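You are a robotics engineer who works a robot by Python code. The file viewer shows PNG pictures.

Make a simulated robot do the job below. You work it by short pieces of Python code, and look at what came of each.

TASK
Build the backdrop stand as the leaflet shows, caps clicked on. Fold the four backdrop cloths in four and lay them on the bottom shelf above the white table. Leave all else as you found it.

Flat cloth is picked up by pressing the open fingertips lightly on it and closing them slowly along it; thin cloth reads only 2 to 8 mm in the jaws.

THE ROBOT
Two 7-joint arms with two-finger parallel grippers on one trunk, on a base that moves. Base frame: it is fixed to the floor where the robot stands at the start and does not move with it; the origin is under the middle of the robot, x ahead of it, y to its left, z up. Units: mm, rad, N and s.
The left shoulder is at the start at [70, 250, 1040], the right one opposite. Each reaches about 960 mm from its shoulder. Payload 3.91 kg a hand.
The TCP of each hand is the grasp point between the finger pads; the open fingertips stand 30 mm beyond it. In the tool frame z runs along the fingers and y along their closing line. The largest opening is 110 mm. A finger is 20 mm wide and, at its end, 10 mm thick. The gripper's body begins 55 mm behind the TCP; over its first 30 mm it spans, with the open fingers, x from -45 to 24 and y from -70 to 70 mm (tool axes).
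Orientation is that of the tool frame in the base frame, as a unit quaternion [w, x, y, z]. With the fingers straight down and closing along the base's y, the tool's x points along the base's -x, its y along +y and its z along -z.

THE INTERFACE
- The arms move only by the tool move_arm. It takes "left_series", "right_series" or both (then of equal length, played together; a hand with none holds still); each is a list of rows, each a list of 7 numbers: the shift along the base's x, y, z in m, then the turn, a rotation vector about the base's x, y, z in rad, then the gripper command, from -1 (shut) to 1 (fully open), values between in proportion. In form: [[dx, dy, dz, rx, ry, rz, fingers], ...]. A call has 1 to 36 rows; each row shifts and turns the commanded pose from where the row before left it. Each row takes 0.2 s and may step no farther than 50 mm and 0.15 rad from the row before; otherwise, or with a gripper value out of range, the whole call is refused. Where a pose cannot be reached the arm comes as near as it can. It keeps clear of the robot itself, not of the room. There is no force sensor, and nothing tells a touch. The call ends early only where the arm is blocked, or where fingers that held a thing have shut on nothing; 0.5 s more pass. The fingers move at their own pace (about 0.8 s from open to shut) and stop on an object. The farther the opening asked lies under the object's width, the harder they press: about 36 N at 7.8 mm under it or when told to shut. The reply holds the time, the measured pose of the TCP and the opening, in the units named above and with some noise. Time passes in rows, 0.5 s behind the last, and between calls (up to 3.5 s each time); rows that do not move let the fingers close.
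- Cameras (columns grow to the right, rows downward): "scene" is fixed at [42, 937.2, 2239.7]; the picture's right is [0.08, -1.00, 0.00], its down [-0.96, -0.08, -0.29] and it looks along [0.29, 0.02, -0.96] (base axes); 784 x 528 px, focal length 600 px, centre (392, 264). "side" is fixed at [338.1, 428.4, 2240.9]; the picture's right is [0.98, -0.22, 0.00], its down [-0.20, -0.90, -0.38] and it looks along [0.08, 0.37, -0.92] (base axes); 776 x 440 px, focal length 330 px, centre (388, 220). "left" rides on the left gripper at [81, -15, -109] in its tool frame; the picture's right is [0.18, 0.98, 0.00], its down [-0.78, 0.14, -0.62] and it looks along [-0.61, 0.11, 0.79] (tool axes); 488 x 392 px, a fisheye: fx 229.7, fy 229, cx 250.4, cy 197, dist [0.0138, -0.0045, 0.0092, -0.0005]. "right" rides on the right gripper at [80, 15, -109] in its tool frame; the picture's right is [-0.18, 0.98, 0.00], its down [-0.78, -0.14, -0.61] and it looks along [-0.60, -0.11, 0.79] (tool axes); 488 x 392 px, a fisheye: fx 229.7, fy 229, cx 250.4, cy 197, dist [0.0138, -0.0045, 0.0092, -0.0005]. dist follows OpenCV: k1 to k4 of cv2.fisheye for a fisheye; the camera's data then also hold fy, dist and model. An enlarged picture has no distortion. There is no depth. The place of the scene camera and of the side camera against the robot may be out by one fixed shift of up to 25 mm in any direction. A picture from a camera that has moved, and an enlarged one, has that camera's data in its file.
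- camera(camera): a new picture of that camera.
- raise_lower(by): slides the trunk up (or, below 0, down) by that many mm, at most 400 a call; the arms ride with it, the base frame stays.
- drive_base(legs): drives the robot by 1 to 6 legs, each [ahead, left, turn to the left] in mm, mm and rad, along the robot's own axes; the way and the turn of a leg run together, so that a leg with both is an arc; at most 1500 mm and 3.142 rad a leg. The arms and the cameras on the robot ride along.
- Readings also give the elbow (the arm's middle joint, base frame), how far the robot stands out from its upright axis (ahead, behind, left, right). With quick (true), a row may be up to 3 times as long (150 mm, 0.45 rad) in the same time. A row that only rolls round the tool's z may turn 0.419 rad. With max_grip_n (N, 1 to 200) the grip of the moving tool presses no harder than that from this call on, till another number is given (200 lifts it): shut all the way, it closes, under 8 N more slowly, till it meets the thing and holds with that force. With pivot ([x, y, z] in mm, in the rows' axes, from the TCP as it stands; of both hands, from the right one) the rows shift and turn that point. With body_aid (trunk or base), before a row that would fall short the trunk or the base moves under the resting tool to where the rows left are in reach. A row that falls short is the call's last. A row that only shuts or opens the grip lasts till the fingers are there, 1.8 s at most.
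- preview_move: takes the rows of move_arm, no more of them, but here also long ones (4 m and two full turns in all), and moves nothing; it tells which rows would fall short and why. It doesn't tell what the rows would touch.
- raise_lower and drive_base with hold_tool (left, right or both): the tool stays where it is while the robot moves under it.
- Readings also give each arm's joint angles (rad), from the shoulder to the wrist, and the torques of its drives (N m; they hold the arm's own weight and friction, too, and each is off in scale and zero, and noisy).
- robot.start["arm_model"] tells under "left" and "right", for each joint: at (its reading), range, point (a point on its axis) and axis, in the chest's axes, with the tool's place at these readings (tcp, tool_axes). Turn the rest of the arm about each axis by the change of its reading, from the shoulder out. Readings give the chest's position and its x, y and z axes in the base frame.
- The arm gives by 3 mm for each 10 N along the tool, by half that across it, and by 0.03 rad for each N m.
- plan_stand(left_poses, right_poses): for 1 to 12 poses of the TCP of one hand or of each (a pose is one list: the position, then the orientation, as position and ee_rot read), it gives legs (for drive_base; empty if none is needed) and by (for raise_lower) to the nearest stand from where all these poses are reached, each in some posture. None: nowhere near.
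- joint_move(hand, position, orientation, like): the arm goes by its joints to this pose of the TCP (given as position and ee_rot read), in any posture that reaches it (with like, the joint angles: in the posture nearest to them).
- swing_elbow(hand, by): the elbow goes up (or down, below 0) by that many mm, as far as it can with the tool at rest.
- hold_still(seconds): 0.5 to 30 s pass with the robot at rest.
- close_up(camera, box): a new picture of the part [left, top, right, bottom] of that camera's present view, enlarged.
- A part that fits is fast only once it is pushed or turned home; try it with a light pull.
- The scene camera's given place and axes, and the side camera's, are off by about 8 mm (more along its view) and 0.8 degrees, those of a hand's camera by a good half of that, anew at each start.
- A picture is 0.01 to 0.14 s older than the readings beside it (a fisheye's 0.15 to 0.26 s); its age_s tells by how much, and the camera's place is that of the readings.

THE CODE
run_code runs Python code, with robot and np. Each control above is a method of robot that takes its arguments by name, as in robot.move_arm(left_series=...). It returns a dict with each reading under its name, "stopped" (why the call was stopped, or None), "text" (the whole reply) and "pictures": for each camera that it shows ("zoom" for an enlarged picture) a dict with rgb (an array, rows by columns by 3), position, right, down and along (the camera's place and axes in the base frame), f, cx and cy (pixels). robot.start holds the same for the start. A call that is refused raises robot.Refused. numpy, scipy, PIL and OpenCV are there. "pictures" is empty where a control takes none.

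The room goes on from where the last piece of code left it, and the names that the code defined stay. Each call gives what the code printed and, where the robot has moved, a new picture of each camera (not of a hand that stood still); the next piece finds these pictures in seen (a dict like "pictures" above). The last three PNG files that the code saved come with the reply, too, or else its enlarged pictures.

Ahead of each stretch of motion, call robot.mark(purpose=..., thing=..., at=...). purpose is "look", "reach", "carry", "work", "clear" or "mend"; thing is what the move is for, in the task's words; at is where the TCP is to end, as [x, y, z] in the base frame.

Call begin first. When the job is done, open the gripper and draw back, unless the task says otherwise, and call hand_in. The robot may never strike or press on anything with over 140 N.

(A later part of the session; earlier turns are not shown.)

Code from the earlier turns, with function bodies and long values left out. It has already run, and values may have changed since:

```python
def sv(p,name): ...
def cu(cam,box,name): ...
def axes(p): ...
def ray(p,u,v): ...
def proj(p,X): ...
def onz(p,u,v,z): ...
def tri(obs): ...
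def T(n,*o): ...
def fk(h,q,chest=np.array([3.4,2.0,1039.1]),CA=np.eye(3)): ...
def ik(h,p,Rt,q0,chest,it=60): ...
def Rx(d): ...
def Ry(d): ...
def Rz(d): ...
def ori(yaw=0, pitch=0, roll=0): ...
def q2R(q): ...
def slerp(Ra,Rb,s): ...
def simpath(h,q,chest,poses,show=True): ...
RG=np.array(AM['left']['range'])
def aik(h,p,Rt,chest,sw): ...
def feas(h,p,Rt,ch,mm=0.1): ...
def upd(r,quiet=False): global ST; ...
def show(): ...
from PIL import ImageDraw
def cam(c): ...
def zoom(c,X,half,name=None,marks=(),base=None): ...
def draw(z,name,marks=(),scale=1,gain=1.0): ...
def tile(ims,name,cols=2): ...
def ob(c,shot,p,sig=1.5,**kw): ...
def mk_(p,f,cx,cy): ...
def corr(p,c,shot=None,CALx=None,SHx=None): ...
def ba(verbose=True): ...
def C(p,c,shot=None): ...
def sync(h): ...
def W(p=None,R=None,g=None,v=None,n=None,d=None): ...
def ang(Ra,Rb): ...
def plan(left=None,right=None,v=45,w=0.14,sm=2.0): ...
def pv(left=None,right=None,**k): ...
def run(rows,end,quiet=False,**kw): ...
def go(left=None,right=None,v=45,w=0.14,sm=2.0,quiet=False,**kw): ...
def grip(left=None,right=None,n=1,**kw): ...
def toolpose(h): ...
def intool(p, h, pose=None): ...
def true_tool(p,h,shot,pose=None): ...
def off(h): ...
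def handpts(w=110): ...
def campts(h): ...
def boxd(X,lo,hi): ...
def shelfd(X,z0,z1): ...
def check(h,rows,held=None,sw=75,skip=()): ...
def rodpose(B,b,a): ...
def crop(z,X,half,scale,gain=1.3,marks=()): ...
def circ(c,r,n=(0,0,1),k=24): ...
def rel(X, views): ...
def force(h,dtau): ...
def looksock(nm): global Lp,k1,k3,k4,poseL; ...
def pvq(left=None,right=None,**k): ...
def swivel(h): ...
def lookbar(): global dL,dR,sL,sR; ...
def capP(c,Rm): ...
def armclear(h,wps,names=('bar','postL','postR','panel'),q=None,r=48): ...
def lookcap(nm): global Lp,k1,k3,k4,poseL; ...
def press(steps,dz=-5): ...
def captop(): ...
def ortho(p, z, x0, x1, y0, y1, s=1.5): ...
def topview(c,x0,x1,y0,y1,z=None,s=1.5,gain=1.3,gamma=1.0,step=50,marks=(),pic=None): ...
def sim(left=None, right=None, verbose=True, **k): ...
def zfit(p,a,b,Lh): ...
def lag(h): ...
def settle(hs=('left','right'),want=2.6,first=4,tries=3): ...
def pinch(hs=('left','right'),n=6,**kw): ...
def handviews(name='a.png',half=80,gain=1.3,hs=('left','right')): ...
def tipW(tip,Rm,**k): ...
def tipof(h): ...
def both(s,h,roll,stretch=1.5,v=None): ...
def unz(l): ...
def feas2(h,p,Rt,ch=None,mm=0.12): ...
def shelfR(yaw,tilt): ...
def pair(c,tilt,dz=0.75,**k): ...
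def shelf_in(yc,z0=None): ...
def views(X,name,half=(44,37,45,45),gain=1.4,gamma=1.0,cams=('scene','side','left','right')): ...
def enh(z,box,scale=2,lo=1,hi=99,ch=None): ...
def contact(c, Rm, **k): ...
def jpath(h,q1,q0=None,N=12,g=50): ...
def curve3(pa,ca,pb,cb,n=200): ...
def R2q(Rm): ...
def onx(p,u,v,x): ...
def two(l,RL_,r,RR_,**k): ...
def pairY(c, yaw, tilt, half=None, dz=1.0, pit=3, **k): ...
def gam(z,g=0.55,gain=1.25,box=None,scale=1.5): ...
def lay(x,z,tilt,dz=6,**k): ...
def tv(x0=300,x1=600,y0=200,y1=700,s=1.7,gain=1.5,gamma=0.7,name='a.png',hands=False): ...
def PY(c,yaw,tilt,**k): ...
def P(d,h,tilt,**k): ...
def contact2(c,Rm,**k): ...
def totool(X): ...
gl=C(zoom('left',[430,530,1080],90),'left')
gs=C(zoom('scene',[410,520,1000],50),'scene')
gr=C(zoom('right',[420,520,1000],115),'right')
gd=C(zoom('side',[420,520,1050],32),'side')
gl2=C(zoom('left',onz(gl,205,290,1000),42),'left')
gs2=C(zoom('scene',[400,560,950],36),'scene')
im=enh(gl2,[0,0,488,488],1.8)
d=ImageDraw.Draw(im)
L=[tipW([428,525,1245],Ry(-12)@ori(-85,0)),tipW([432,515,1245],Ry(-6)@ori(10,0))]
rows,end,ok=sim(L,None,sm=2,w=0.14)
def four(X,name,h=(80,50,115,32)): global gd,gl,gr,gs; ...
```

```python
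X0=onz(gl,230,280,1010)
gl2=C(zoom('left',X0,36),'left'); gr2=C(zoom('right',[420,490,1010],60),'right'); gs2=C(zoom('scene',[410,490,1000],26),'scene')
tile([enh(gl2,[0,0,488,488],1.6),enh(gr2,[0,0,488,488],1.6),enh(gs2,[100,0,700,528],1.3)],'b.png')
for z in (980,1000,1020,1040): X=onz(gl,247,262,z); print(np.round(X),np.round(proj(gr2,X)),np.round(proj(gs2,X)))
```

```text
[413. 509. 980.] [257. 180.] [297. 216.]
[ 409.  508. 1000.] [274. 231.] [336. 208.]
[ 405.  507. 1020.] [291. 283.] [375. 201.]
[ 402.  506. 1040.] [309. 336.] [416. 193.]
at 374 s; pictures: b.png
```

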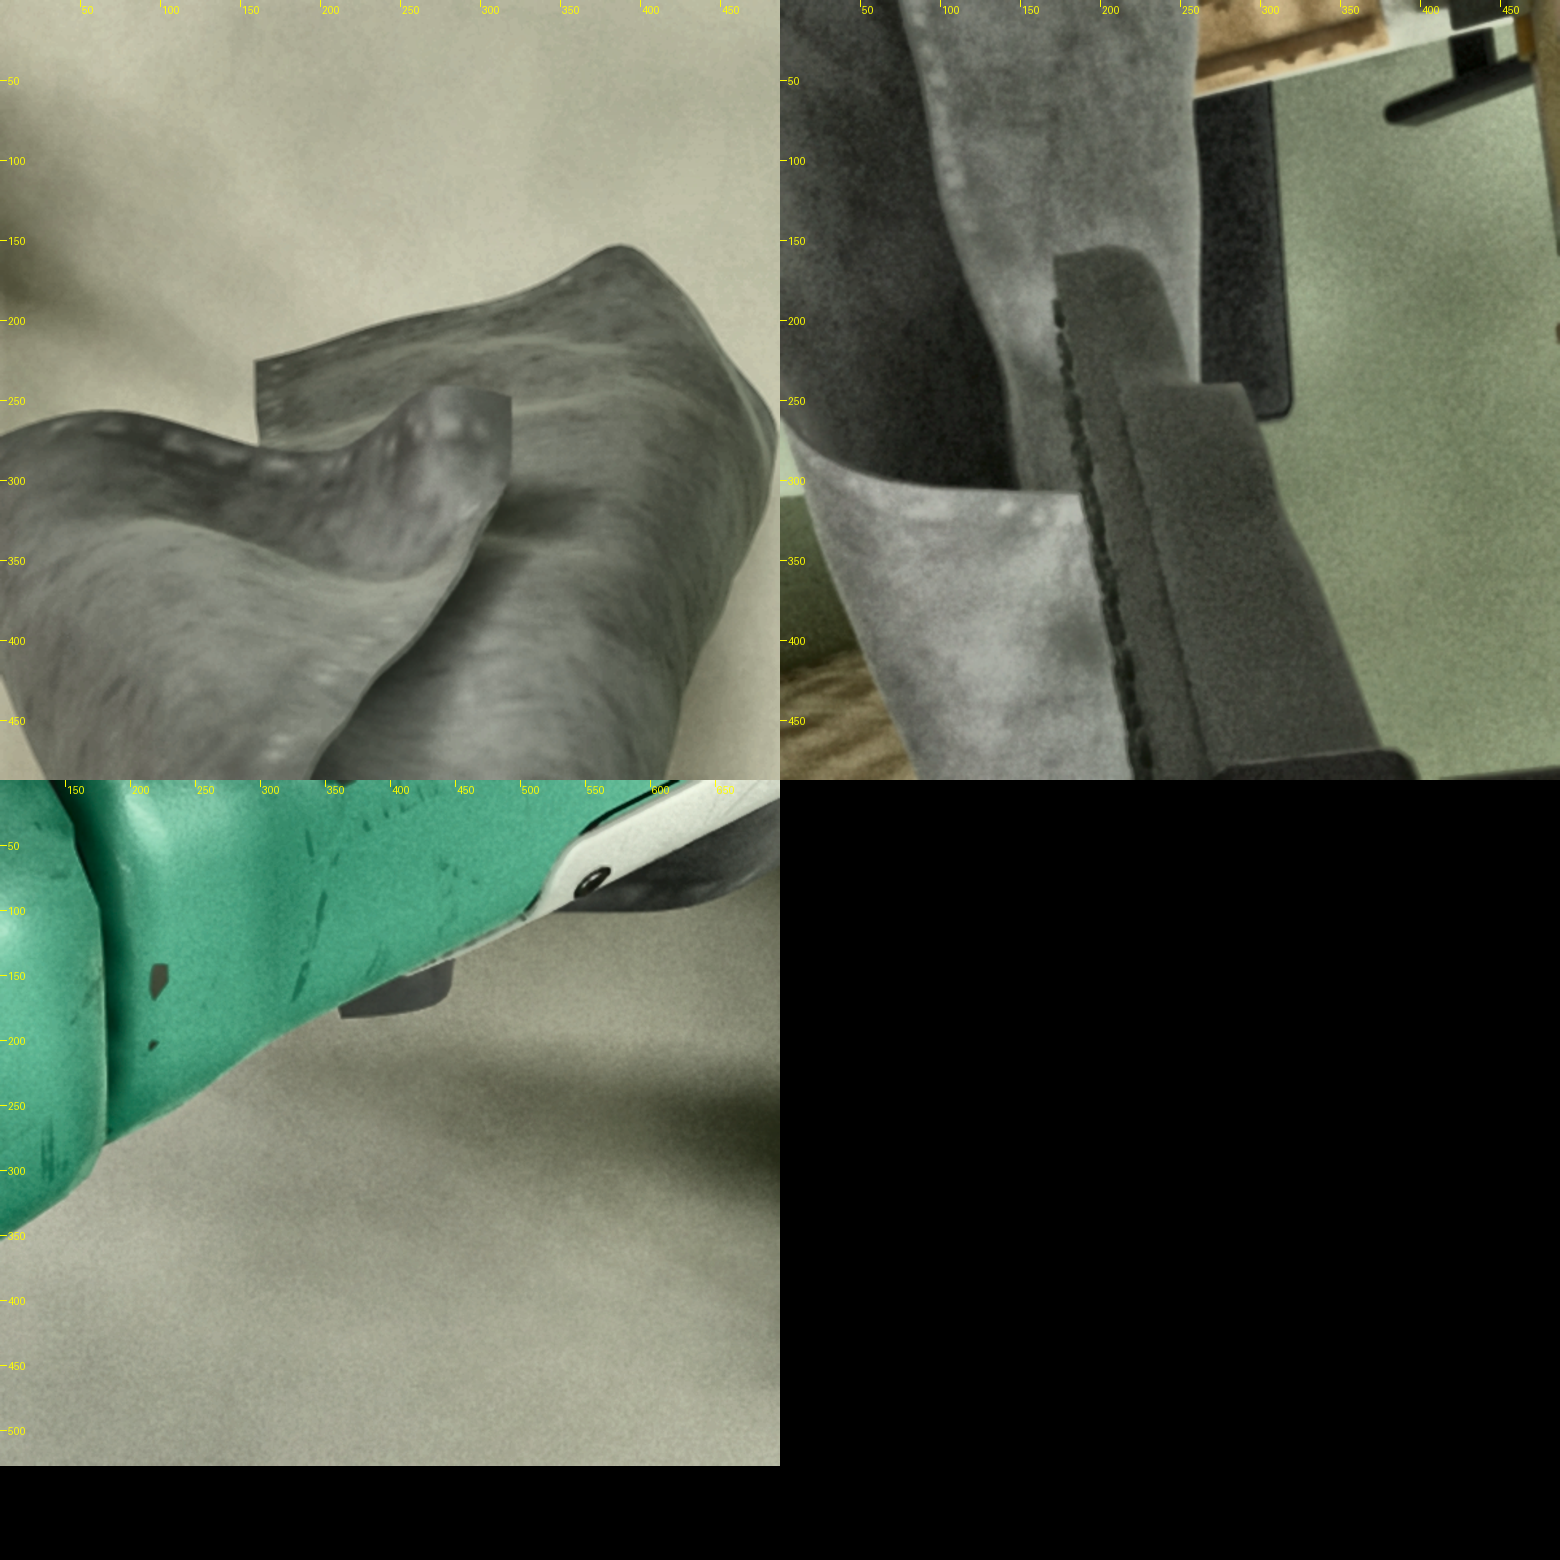

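```python
four(np.array([408,507,1020.]),'g1.png')
```

```text
at 374 s; pictures: g1.png
```

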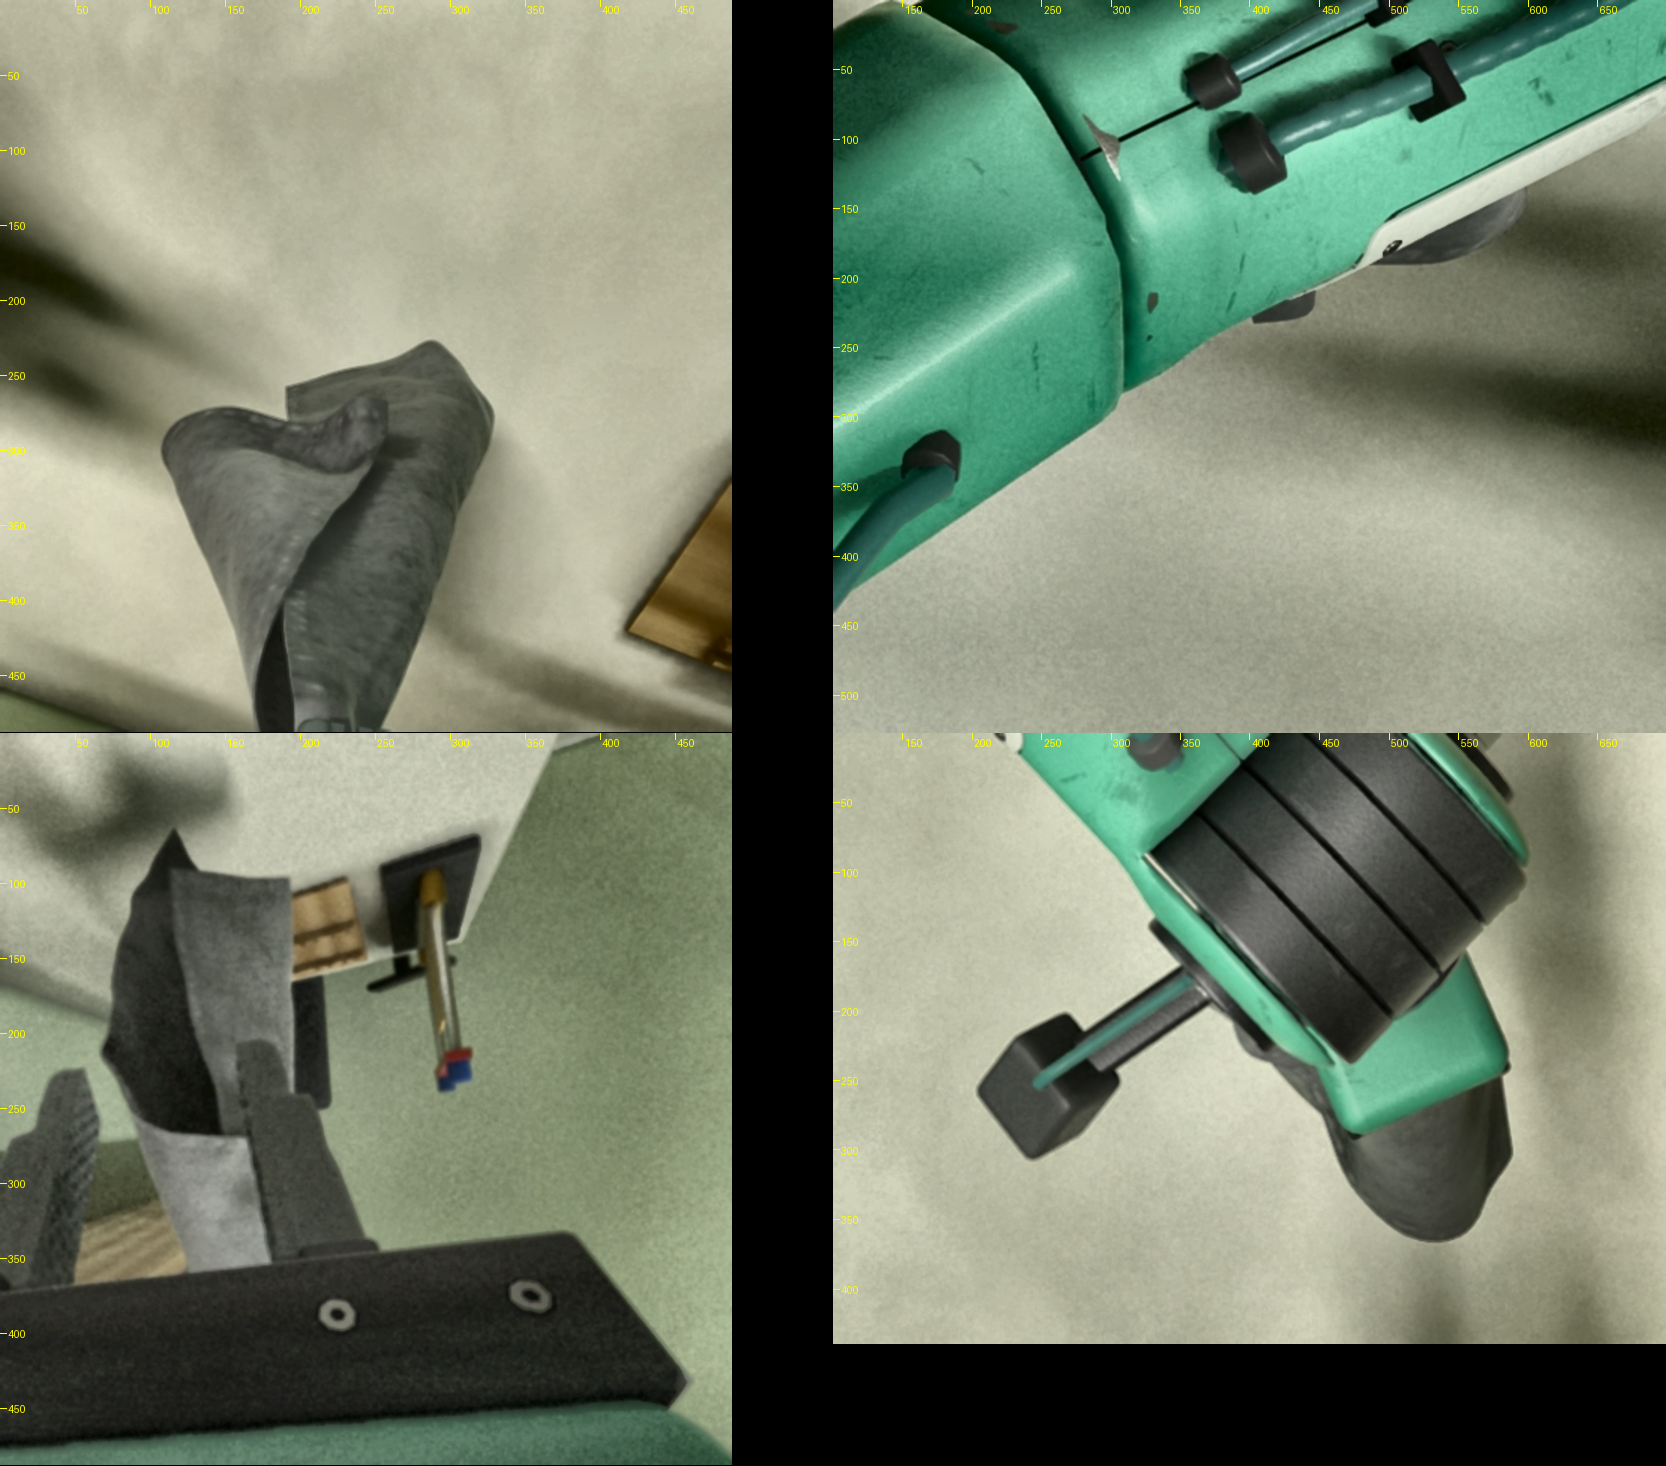

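```python
for z in (gl2,gs2): print(z['position'],z['f'],z['cx'],z['cy'],z['rgb'].shape)
print(tri([(gl2,319,248),(gs2,362,183)]))
A=np.array([408,507,1020.])
zl=C(zoom('left',A,45),'left'); zr=C(zoom('right',A,55),'right')
tile([enh(gl2,[0,0,488,488],1.5),enh(gs2,[0,0,min(700,gs2['rgb'].shape[1]),488],1.3),enh(zl,[0,0,488,488],1.5),enh(zr,[0,0,488,488],1.5)],'g2.png')
print(proj(zl,A),proj(zr,A))
```

```text
[ 339.2  488.4 1372.3] 1096.8 258.1 947.3 (488, 488, 3)
[  36.9  941.2 2224.7] 6087.9 -1867.2 81.2 (528, 784, 3)
(array([ 402.4,  515.4, 1037.2]), [1.2, 1.2])
[240.4 282.8] [236.7 259.7]
at 374 s; pictures: g2.png
```

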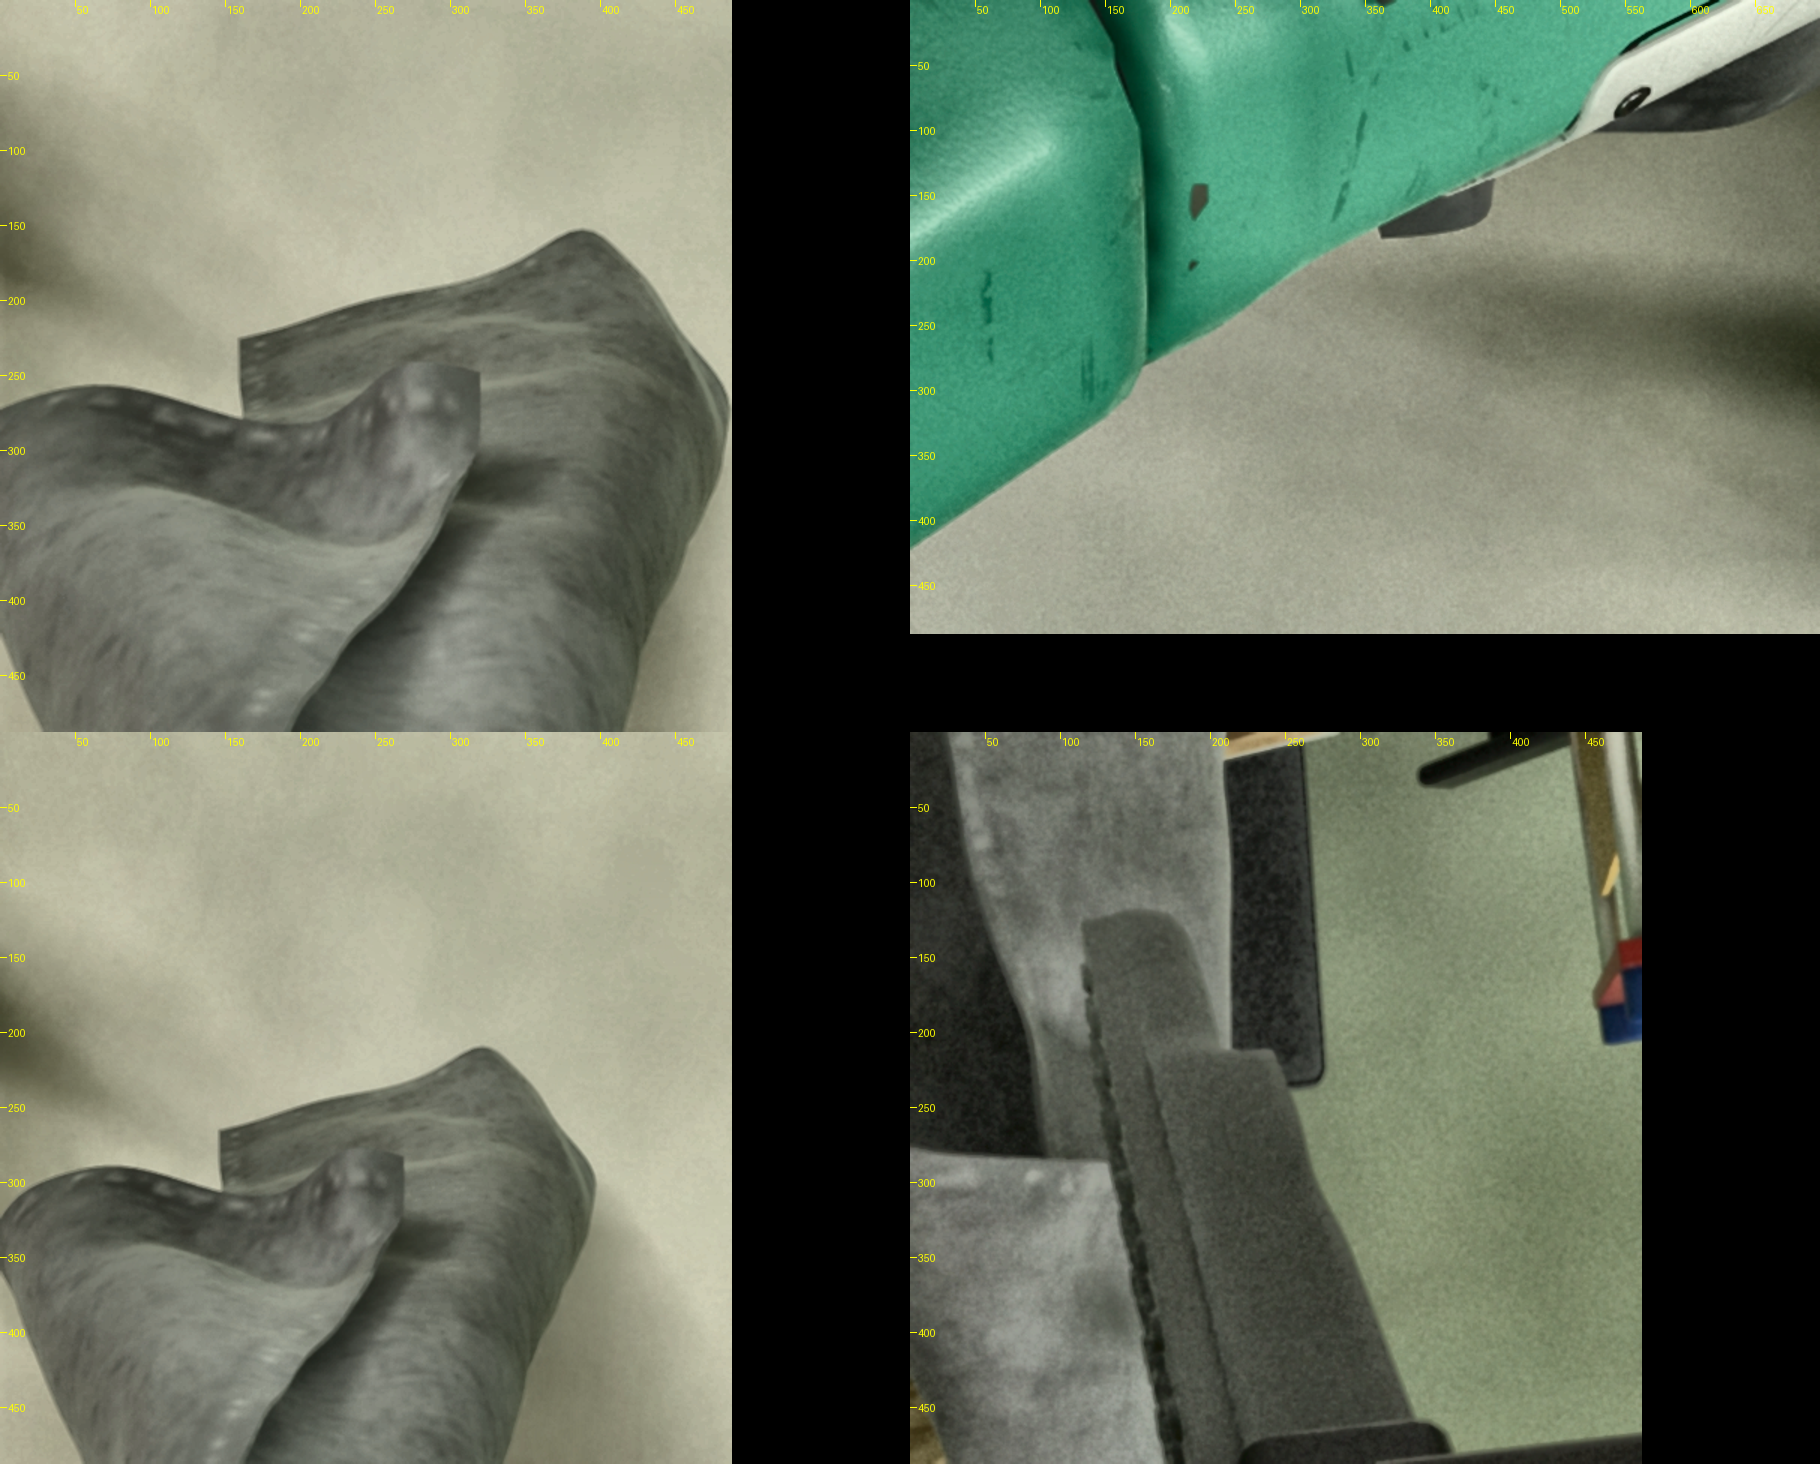

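```python
print(RG)
for a,b in [((319,248),(362,183)),((275,241),(443,170))]:
    print(tri([(gl2,*a),(gs2,*b)]))
for uv in [(319,248),(300,243),(275,241),(245,262),(215,281),(170,282),(110,262),(50,257),(0,272)]:
    print(uv,np.round(onz(gl2,*uv,1035),1))
tl=tipof('left')
RL=Ry(-6)@ori(80,0)
rows,end,ok=sim([tipW(tl,Ry(-6)@ori(45,0)),tipW(tl,RL)],[tipW([372,395,1030],ori(40,70)),tipW([345,478,1048],ori(5,86),g=30)],w=0.12)
```

```text
[[-1.2  3. ]
 [-0.4  2.6]
 [-2.6  2.6]
 [ 0.   2.5]
 [-2.9  2.9]
 [-2.   2. ]
 [-3.   3. ]]
(array([ 402.4,  515.4, 1037.2]), [1.2, 1.2])
(array([ 402.7,  503.5, 1049.4]), [1.3, 1.3])
(319, 248) [ 401.7  515.3 1035. ]
(300, 243) [ 402.3  510.1 1035. ]
(275, 241) [ 404.2  503.8 1035. ]
(245, 262) [ 411.4  497.9 1035. ]
(215, 281) [ 418.4  491.8 1035. ]
(170, 282) [ 422.8  480.4 1035. ]
(110, 262) [ 423.9  464.  1035. ]
(50, 257) [ 428.3  448.5 1035. ]
(0, 272) [ 436.4  436.5 1035. ]
13 rows; ik err 0.063 limit (0.02, 'right', 4, 6) {}
   right hand would fall short: row 8, 9, 10, 11 (row 8: joint 4 at its end (1 is at the shoulder); short by 16.0 mm and 0.105 rad; another posture of the arm reaches the last pose; with body_aid the robot looks for a place from which the rows are in reach)
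   left [2.61, 0.16, -2.32, 1.56, 2.56, -1.26, 2.25] [ 157.6  777.4 1536.4]
   right [0.97, 0.31, -1.61, 2.38, -0.58, -1.93, 1.32] [263.2 124.7 980.4]
at 374 s; pictures: scene, side
```

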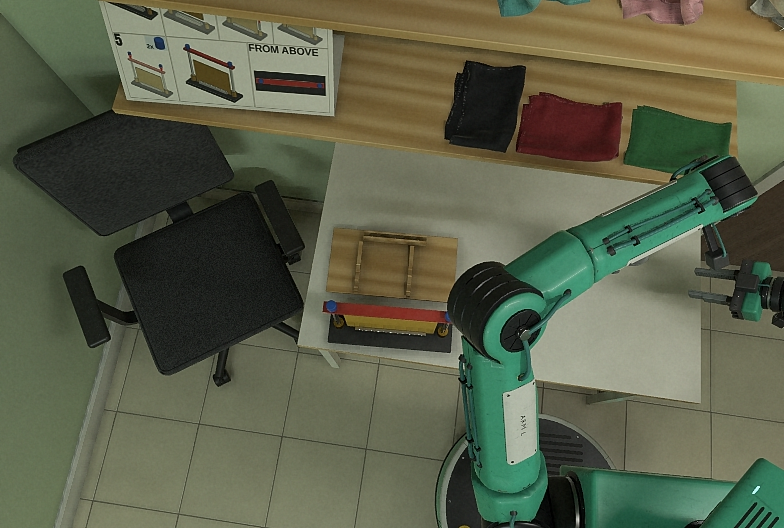

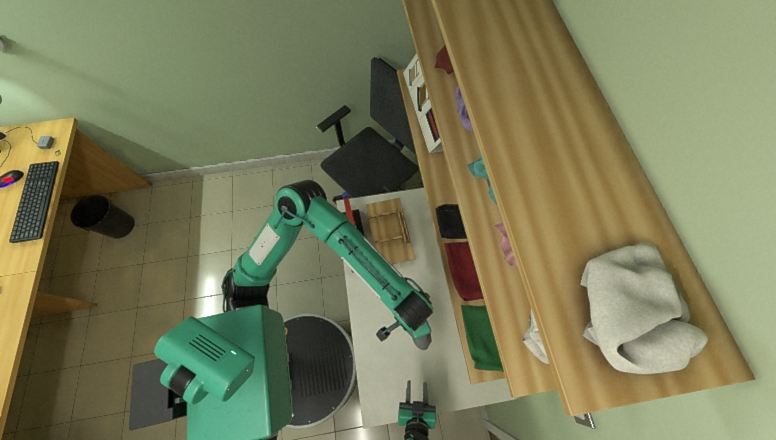

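```python
for T,yr,pre in (([455,545,1245],5,[385,515,1050]),([455,560,1245],0,[385,530,1050]),([455,560,1245],-10,[385,540,1050])):
    print(T,yr,feas2('right',np.array(pre)-30*ori(yr,86)[:,2],ori(yr,86)))
    mid=(np.array(T)+tl)/2
    rows,end,ok=sim([tipW(mid,Ry(-6)@ori(42,0)),tipW(T,Ry(-6)@ori(75,0))],[tipW([400,420,1025],ori(38,68)),tipW(pre,ori(yr,86),g=30)],w=0.12)
```

```text
[455, 545, 1245] 5 {'+': [(0, 70), (140, 145)], '-': [(0, 70), (140, 145)]}
13 rows; ik err 0.000 limit (0.09, 'right', 4, 7) {}
   every row is in reach
   left [2.57, 0.21, -2.33, 1.53, 2.51, -1.29, 2.12] [ 168.7  798.4 1525.3]
   right [1.06, 0.25, -1.6, 2.24, -0.47, -1.88, 1.4] [ 287.6  150.5 1008.1]
[455, 560, 1245] 0 {'+': [(0, 55)], '-': [(0, 55)]}
14 rows; ik err 0.000 limit (0.02, 'right', 6, 13) {}
   every row is in reach
   left [2.58, 0.24, -2.34, 1.55, 2.5, -1.29, 2.11] [ 165.4  810.1 1524.8]
   right [1.07, 0.16, -1.61, 2.17, -0.47, -1.99, 1.41] [ 294.8  187.3 1009.7]
[455, 560, 1245] -10 {'+': [(0, 40)], '-': [(0, 40)]}
15 rows; ik err 0.001 limit (0.02, 'right', 6, 12) {}
   every row is in reach
   left [2.58, 0.24, -2.34, 1.55, 2.5, -1.29, 2.11] [ 165.4  810.  1524.9]
   right [0.81, 0.02, -1.42, 2.05, -0.77, -1.99, 1.15] [238.7 241.2 928. ]
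at 374 s; pictures: scene, side
```

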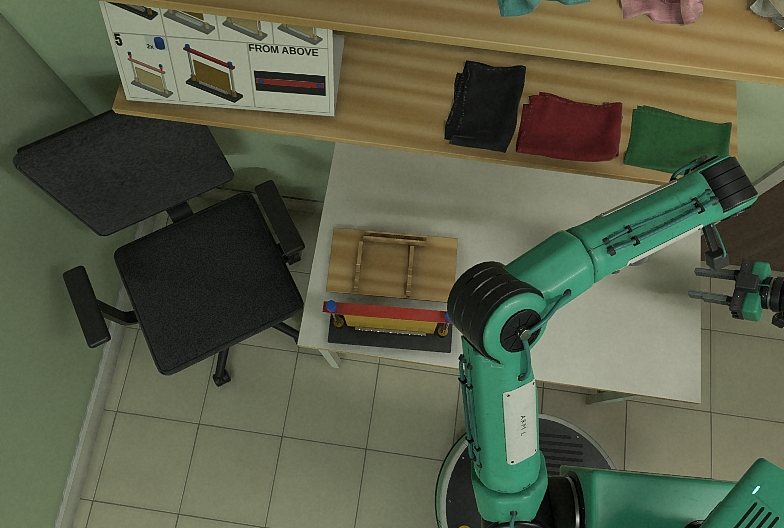

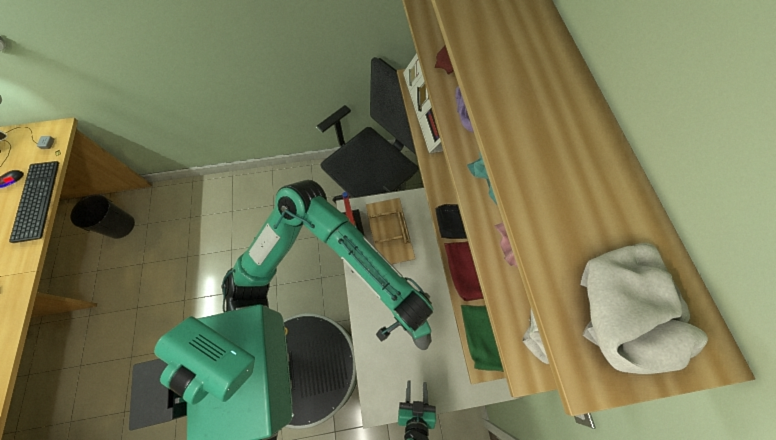

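```python
T=np.array([460,542,1245.]); mid=(T+tl)/2
rows,end,ok=sim([tipW(mid,Ry(-6)@ori(45,0)),tipW(T,Ry(-6)@ori(80,0))],[tipW([402,420,1025],ori(40,68)),tipW([388,508,1050],ori(8,86),g=30)],w=0.11)
if ok:
    robot.mark(purpose='reach',thing='free corner of the grey backdrop cloth',at=[float(x) for x in end['right'][0]])
    run(rows,end); upd(robot.hold_still(seconds=1.0),quiet=True)
    four(np.array([448,512,1037.]),'g3.png',h=(60,40,70,28))
```

```text
14 rows; ik err 0.000 limit (0.1, 'right', 4, 8) {}
   every row is in reach
   left [2.57, 0.19, -2.35, 1.51, 2.53, -1.28, 2.19] [ 169.6  790.8 1526.2]
   right [1.04, 0.3, -1.58, 2.27, -0.47, -1.79, 1.39] [ 279.2  128.6 1003.6]
left [ 457.   544.1 1273.7] err [ 0.1  2.1 -1.1] rot(mrad) [ 5.  -0.8  0.4] w 1.2 q [2.44, 0.3, -2.11, 1.52, 2.31, -1.41, 2.35] elb [ 202.7  834.1 1488.1] t 378.1
right [ 359.   503.6 1051.4] err [ 0.6 -0.2 -0.7] rot(mrad) [-6.3 -2.2 -0.6] w 31.8 q [1.02, 0.31, -1.56, 2.28, -0.48, -1.78, 1.36] elb [274.1 128.9 998.1] t 378.1
at 379 s; pictures: scene, right, left, side, g3.png
```

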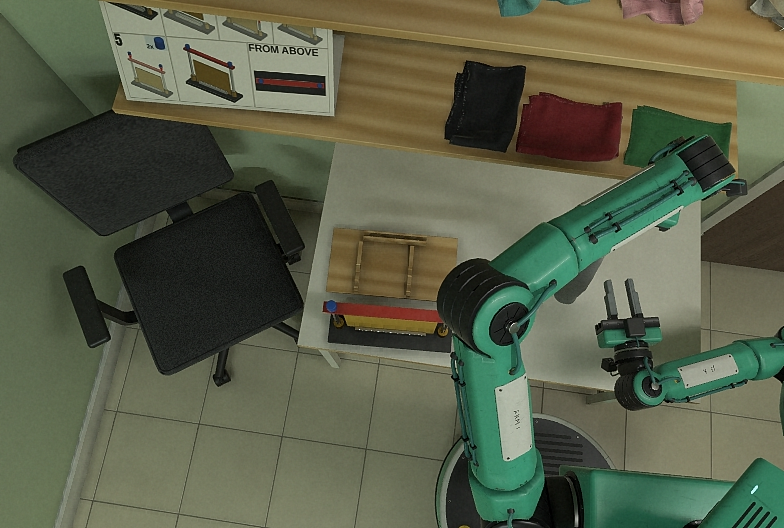

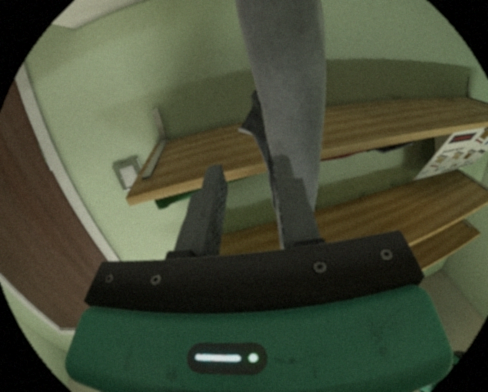

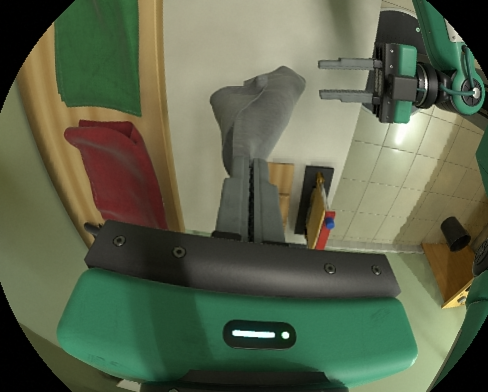

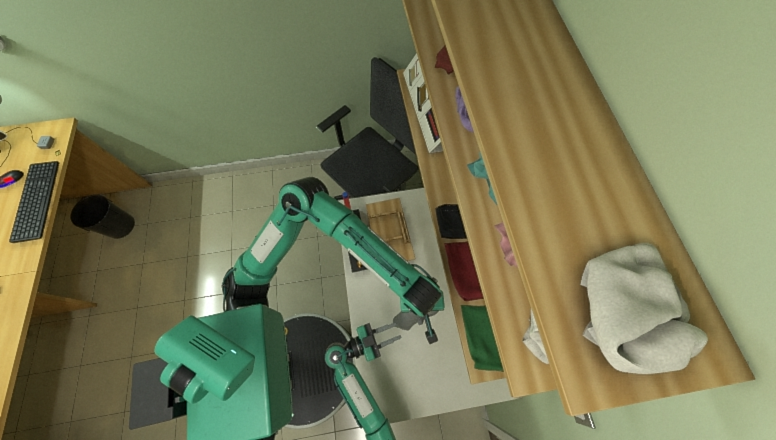

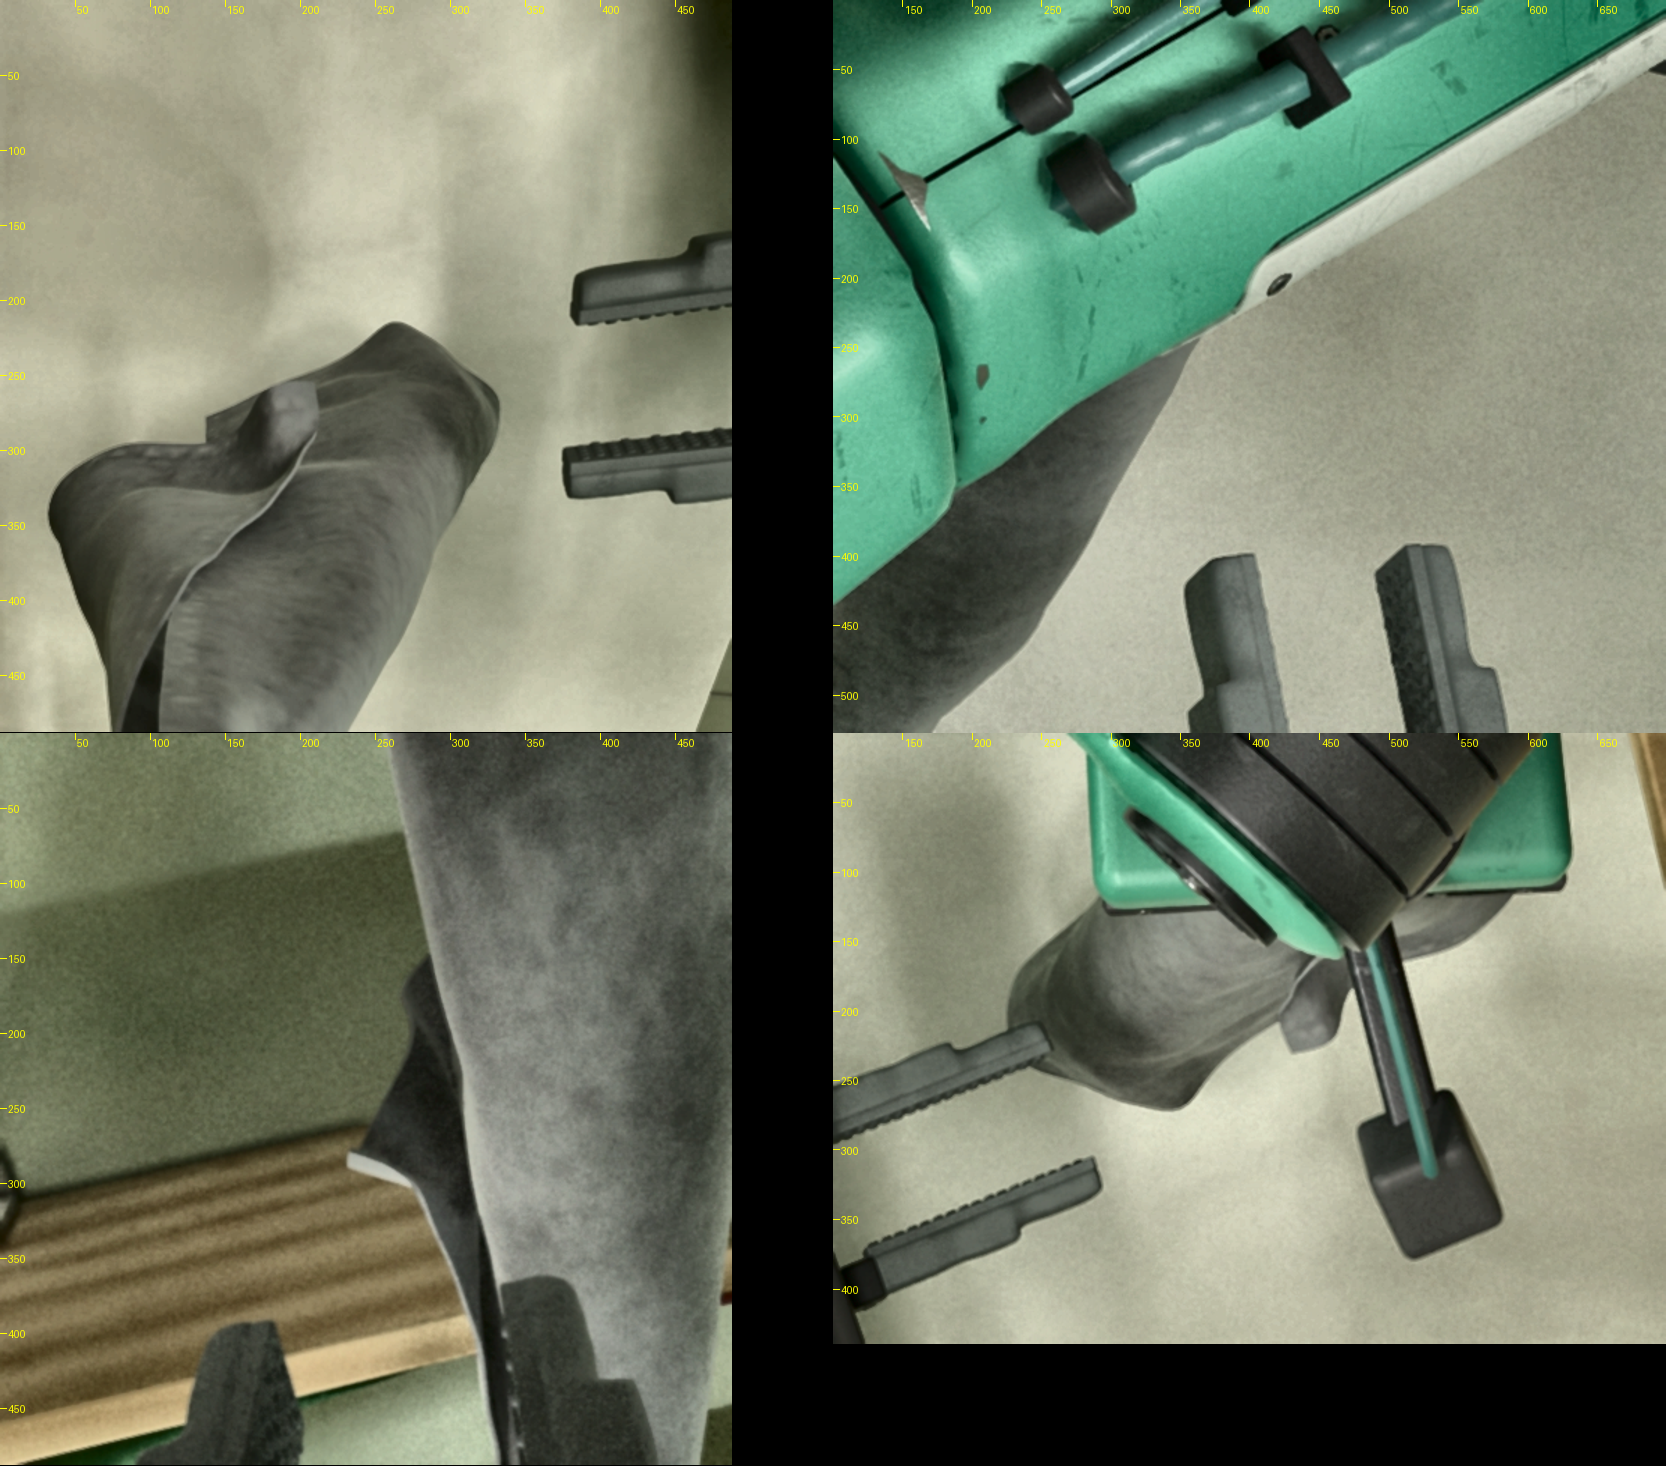

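```python
print(tri([(gl,209,255),(gr,232,281),(gd,430,229)]))
print(tri([(gl,209,255),(gr,232,281)]),tri([(gr,232,281),(gd,430,229)]),tri([(gl,209,255),(gd,430,229)]))
A=tri([(gl,209,255),(gr,232,281),(gd,430,229)])[0]
zl=C(zoom('left',A+[0,0,10],32),'left'); zr=C(zoom('right',A+[0,0,10],40),'right'); zd=C(zoom('side',A,14),'side')
tile([enh(zl,[0,0,488,488],1.5),enh(zr,[0,0,488,488],1.5),enh(zd,[100,0,700,440],1.22)],'g4.png')
t,Rm=toolpose('right')
for nm,z in (('l',zl),('r',zr),('gl',gl),('gr',gr),('gd',gd)):
    print(nm,proj(z,A),[np.round(proj(z,t+Rm@[0,s*15.9,30])) for s in (1,-1)])
```

```text
(array([ 458.9,  506.7, 1037.8]), [1.4, 3.7, 3.3])
(array([ 457.8,  505.2, 1037.4]), [2.2, 2.2]) (array([ 460. ,  506.4, 1038. ]), [3.4, 3.4]) (array([ 459. ,  508.9, 1035. ]), [1.6, 1.6])
l [235.8 268.7] [array([541., 365.]), array([549., 205.])]
r [261.9 219.2] [array([466., 447.]), array([214., 484.])]
gl [206.4 253.3] [array([366., 304.]), array([370., 220.])]
gr [243.9 279.9] [array([353., 401.]), array([218., 421.])]
gd [429.5 236.7] [array([261., 233.]), array([288., 305.])]
at 379 s; pictures: g4.png
```

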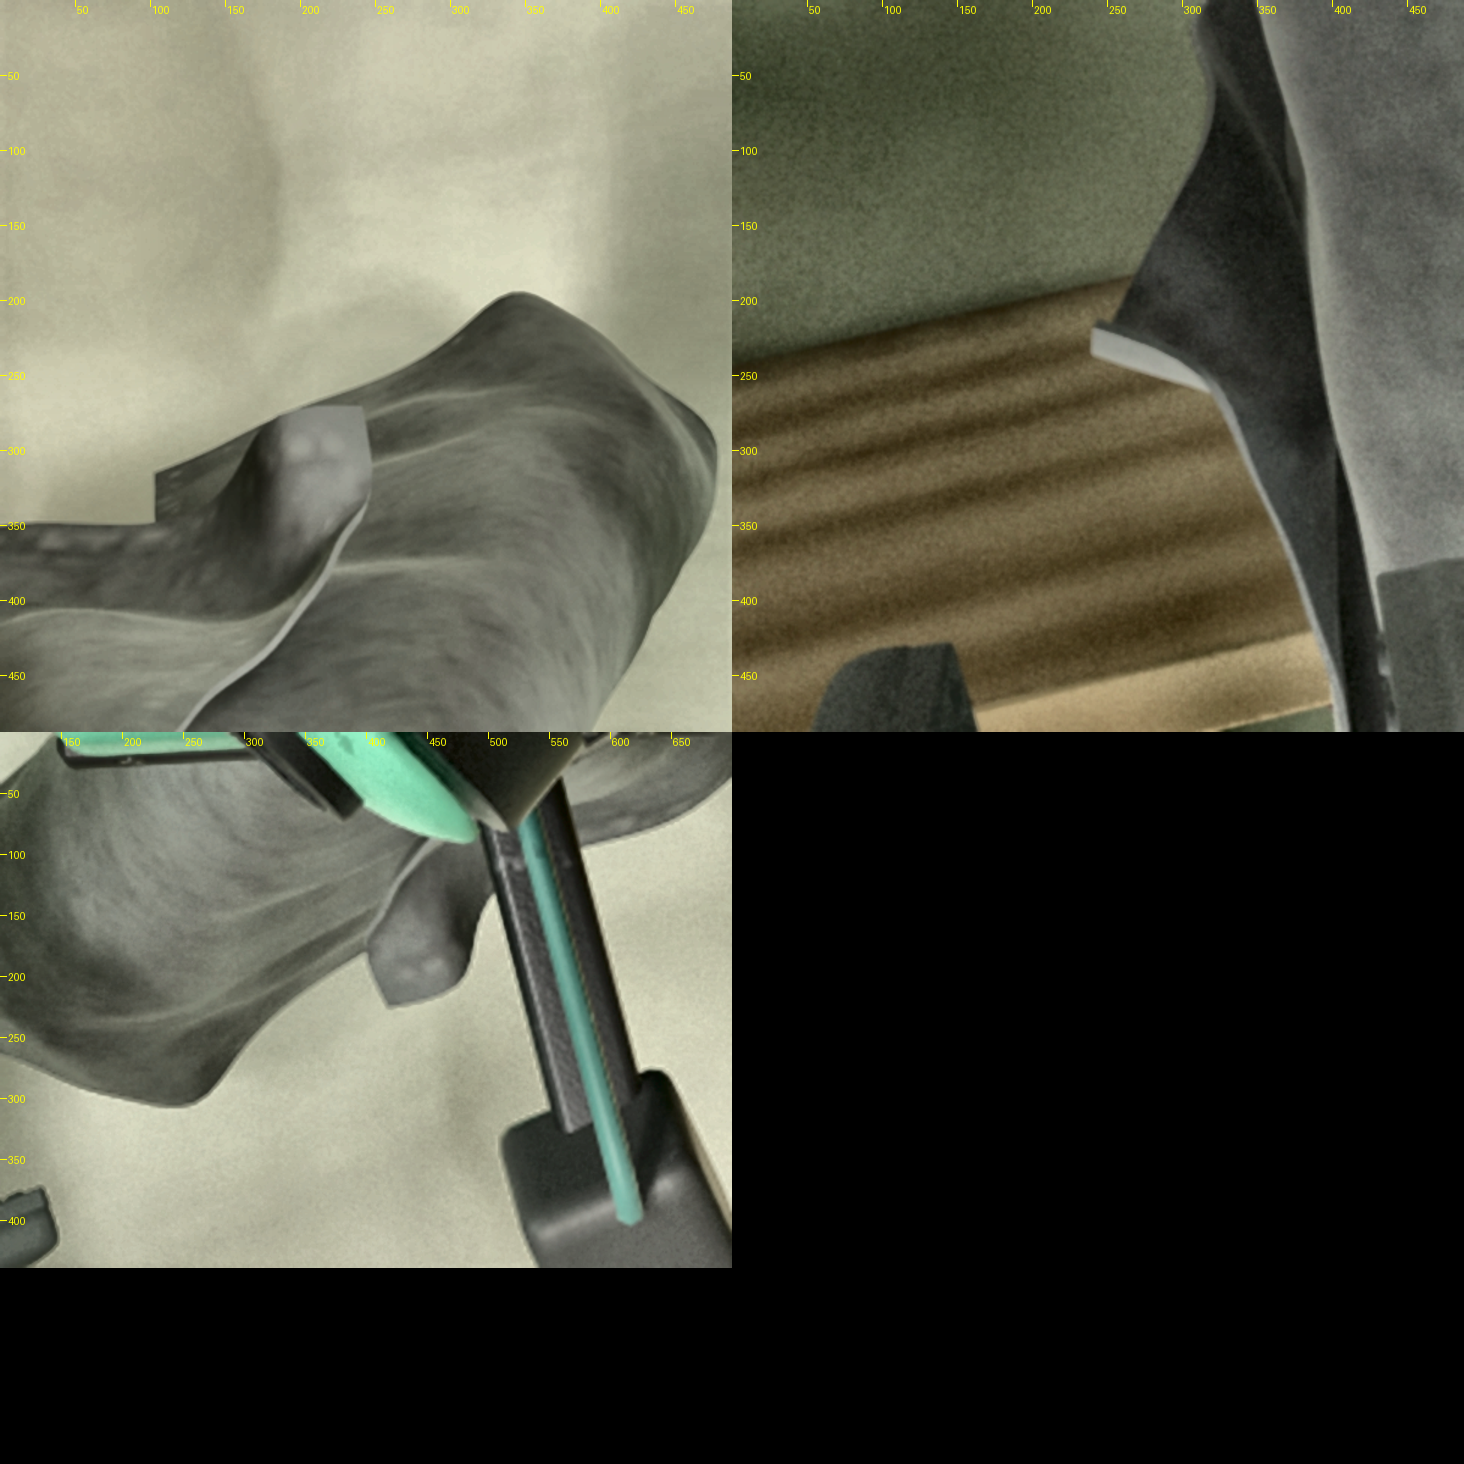

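```python
print(tri([(zl,241,271),(zr,240,236)]),tri([(zl,241,271),(zd,418,225)]))
e=curve3(zl,[(241,271),(247,320),(222,375),(180,430),(130,480)],zr,[(240,236),(322,262),(370,360),(402,470),(415,560)])
h=curve3(zl,[(215,271),(190,274),(165,300),(140,340),(100,350),(50,349)],zr,[(240,236),(243,215),(257,208),(290,150),(320,90),(310,30),(315,0)])
print('body silhouette in right cam')
for uv in [(352,0),(385,140),(400,280),(430,400)]:
    print(uv,[np.round(onx(zr,*uv,x)) for x in (420,440,460)])
print('right fingertips seen by left cam')
for uv in [(383,214),(378,303)]:
    print(np.round(onz(gl,*uv,1058),1))
print([np.round(t+Rm@[-10,s*15.9,30],1) for s in (-1,1)])
```

```text
(array([ 457.6,  504.7, 1039.8]), [2.2, 2.2]) (array([ 458.7,  508.1, 1039.3]), [1.6, 1.6])
(241, 271) [ 457.5  506.7 1041.7] [0.0, 0.0] 14
(247, 320) [ 455.3  515.8 1047.9] [0.0, 0.0] 49
(222, 375) [ 459.3  522.1 1075.1] [0.0, 0.0] 119
(180, 430) [ 465.4  524.6 1113.2] [0.0, 0.0] 198
(130, 480) [ 475.3  528.9 1121.2] [3.3, 3.3] 199
(215, 271) [ 463.9  507.5 1036.1] [0.0, 0.0] 35
(190, 274) [ 469.8  508.1 1037.2] [0.0, 0.0] 38
(165, 300) [ 476.2  514.5 1032. ] [0.0, 0.0] 79
(140, 340) [ 483.3  523.2 1025.1] [1.4, 1.4] 129
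(100, 350) [ 493.4  524.8 1027.1] [1.9, 1.9] 130
(50, 349) [ 505.8  525.2 1029.5] [1.1, 1.1] 130
body silhouette in right cam
(352, 0) [array([ 420.,  522., 1002.]), array([ 440.,  524., 1005.]), array([ 460.,  527., 1008.])]
(385, 140) [array([ 420.,  523., 1020.]), array([ 440.,  526., 1025.]), array([ 460.,  529., 1030.])]
(400, 280) [array([ 420.,  523., 1039.]), array([ 440.,  526., 1046.]), array([ 460.,  528., 1053.])]
(430, 400) [array([ 420.,  525., 1058.]), array([ 440.,  528., 1067.]), array([ 460.,  531., 1077.])]
right fingertips seen by left cam
[ 387.6  489.2 1058. ]
[ 382.9  521.6 1058. ]
[array([ 391.5,  492.3, 1059.4]), array([ 387.1,  523.8, 1059.2])]
at 379 s; pictures: none, as the robot has not moved
```

```python
Rg=ori(18,86)
rows,end,ok=sim(None,[tipW([438,502,1046],Rg,v=25),tipW([482,515.5,1046],Rg,v=14)],sm=1.5)
if ok:
    robot.mark(purpose='reach',thing='free corner of the grey backdrop cloth',at=[float(x) for x in end['right'][0]])
    run(rows,end)
    zl=C(zoom('left',A+[0,0,10],36),'left'); zr=C(zoom('right',A+[10,5,10],60),'right'); zd=C(zoom('side',A,16),'side')
    tile([enh(zl,[0,0,488,488],1.5),enh(zr,[0,0,488,488],1.5),enh(zd,[100,0,700,440],1.22)],'g5.png')
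```

```text
7 rows; ik err 0.000 limit (0.24, 'right', 4, 0) {}
   every row is in reach
   right [1.11, 0.44, -1.51, 2.1, -0.33, -1.33, 1.46] [ 277.4   78.1 1036.2]
right [ 454.5  505.9 1047.5] err [ 1.  -0.4 -0.6] rot(mrad) [ 3.3  2.3 -5.9] w 31.8 q [1.1, 0.44, -1.5, 2.11, -0.34, -1.34, 1.46] elb [ 275.2   79.1 1035. ] t 380.9
at 382 s; pictures: scene, right, side, g5.png
```

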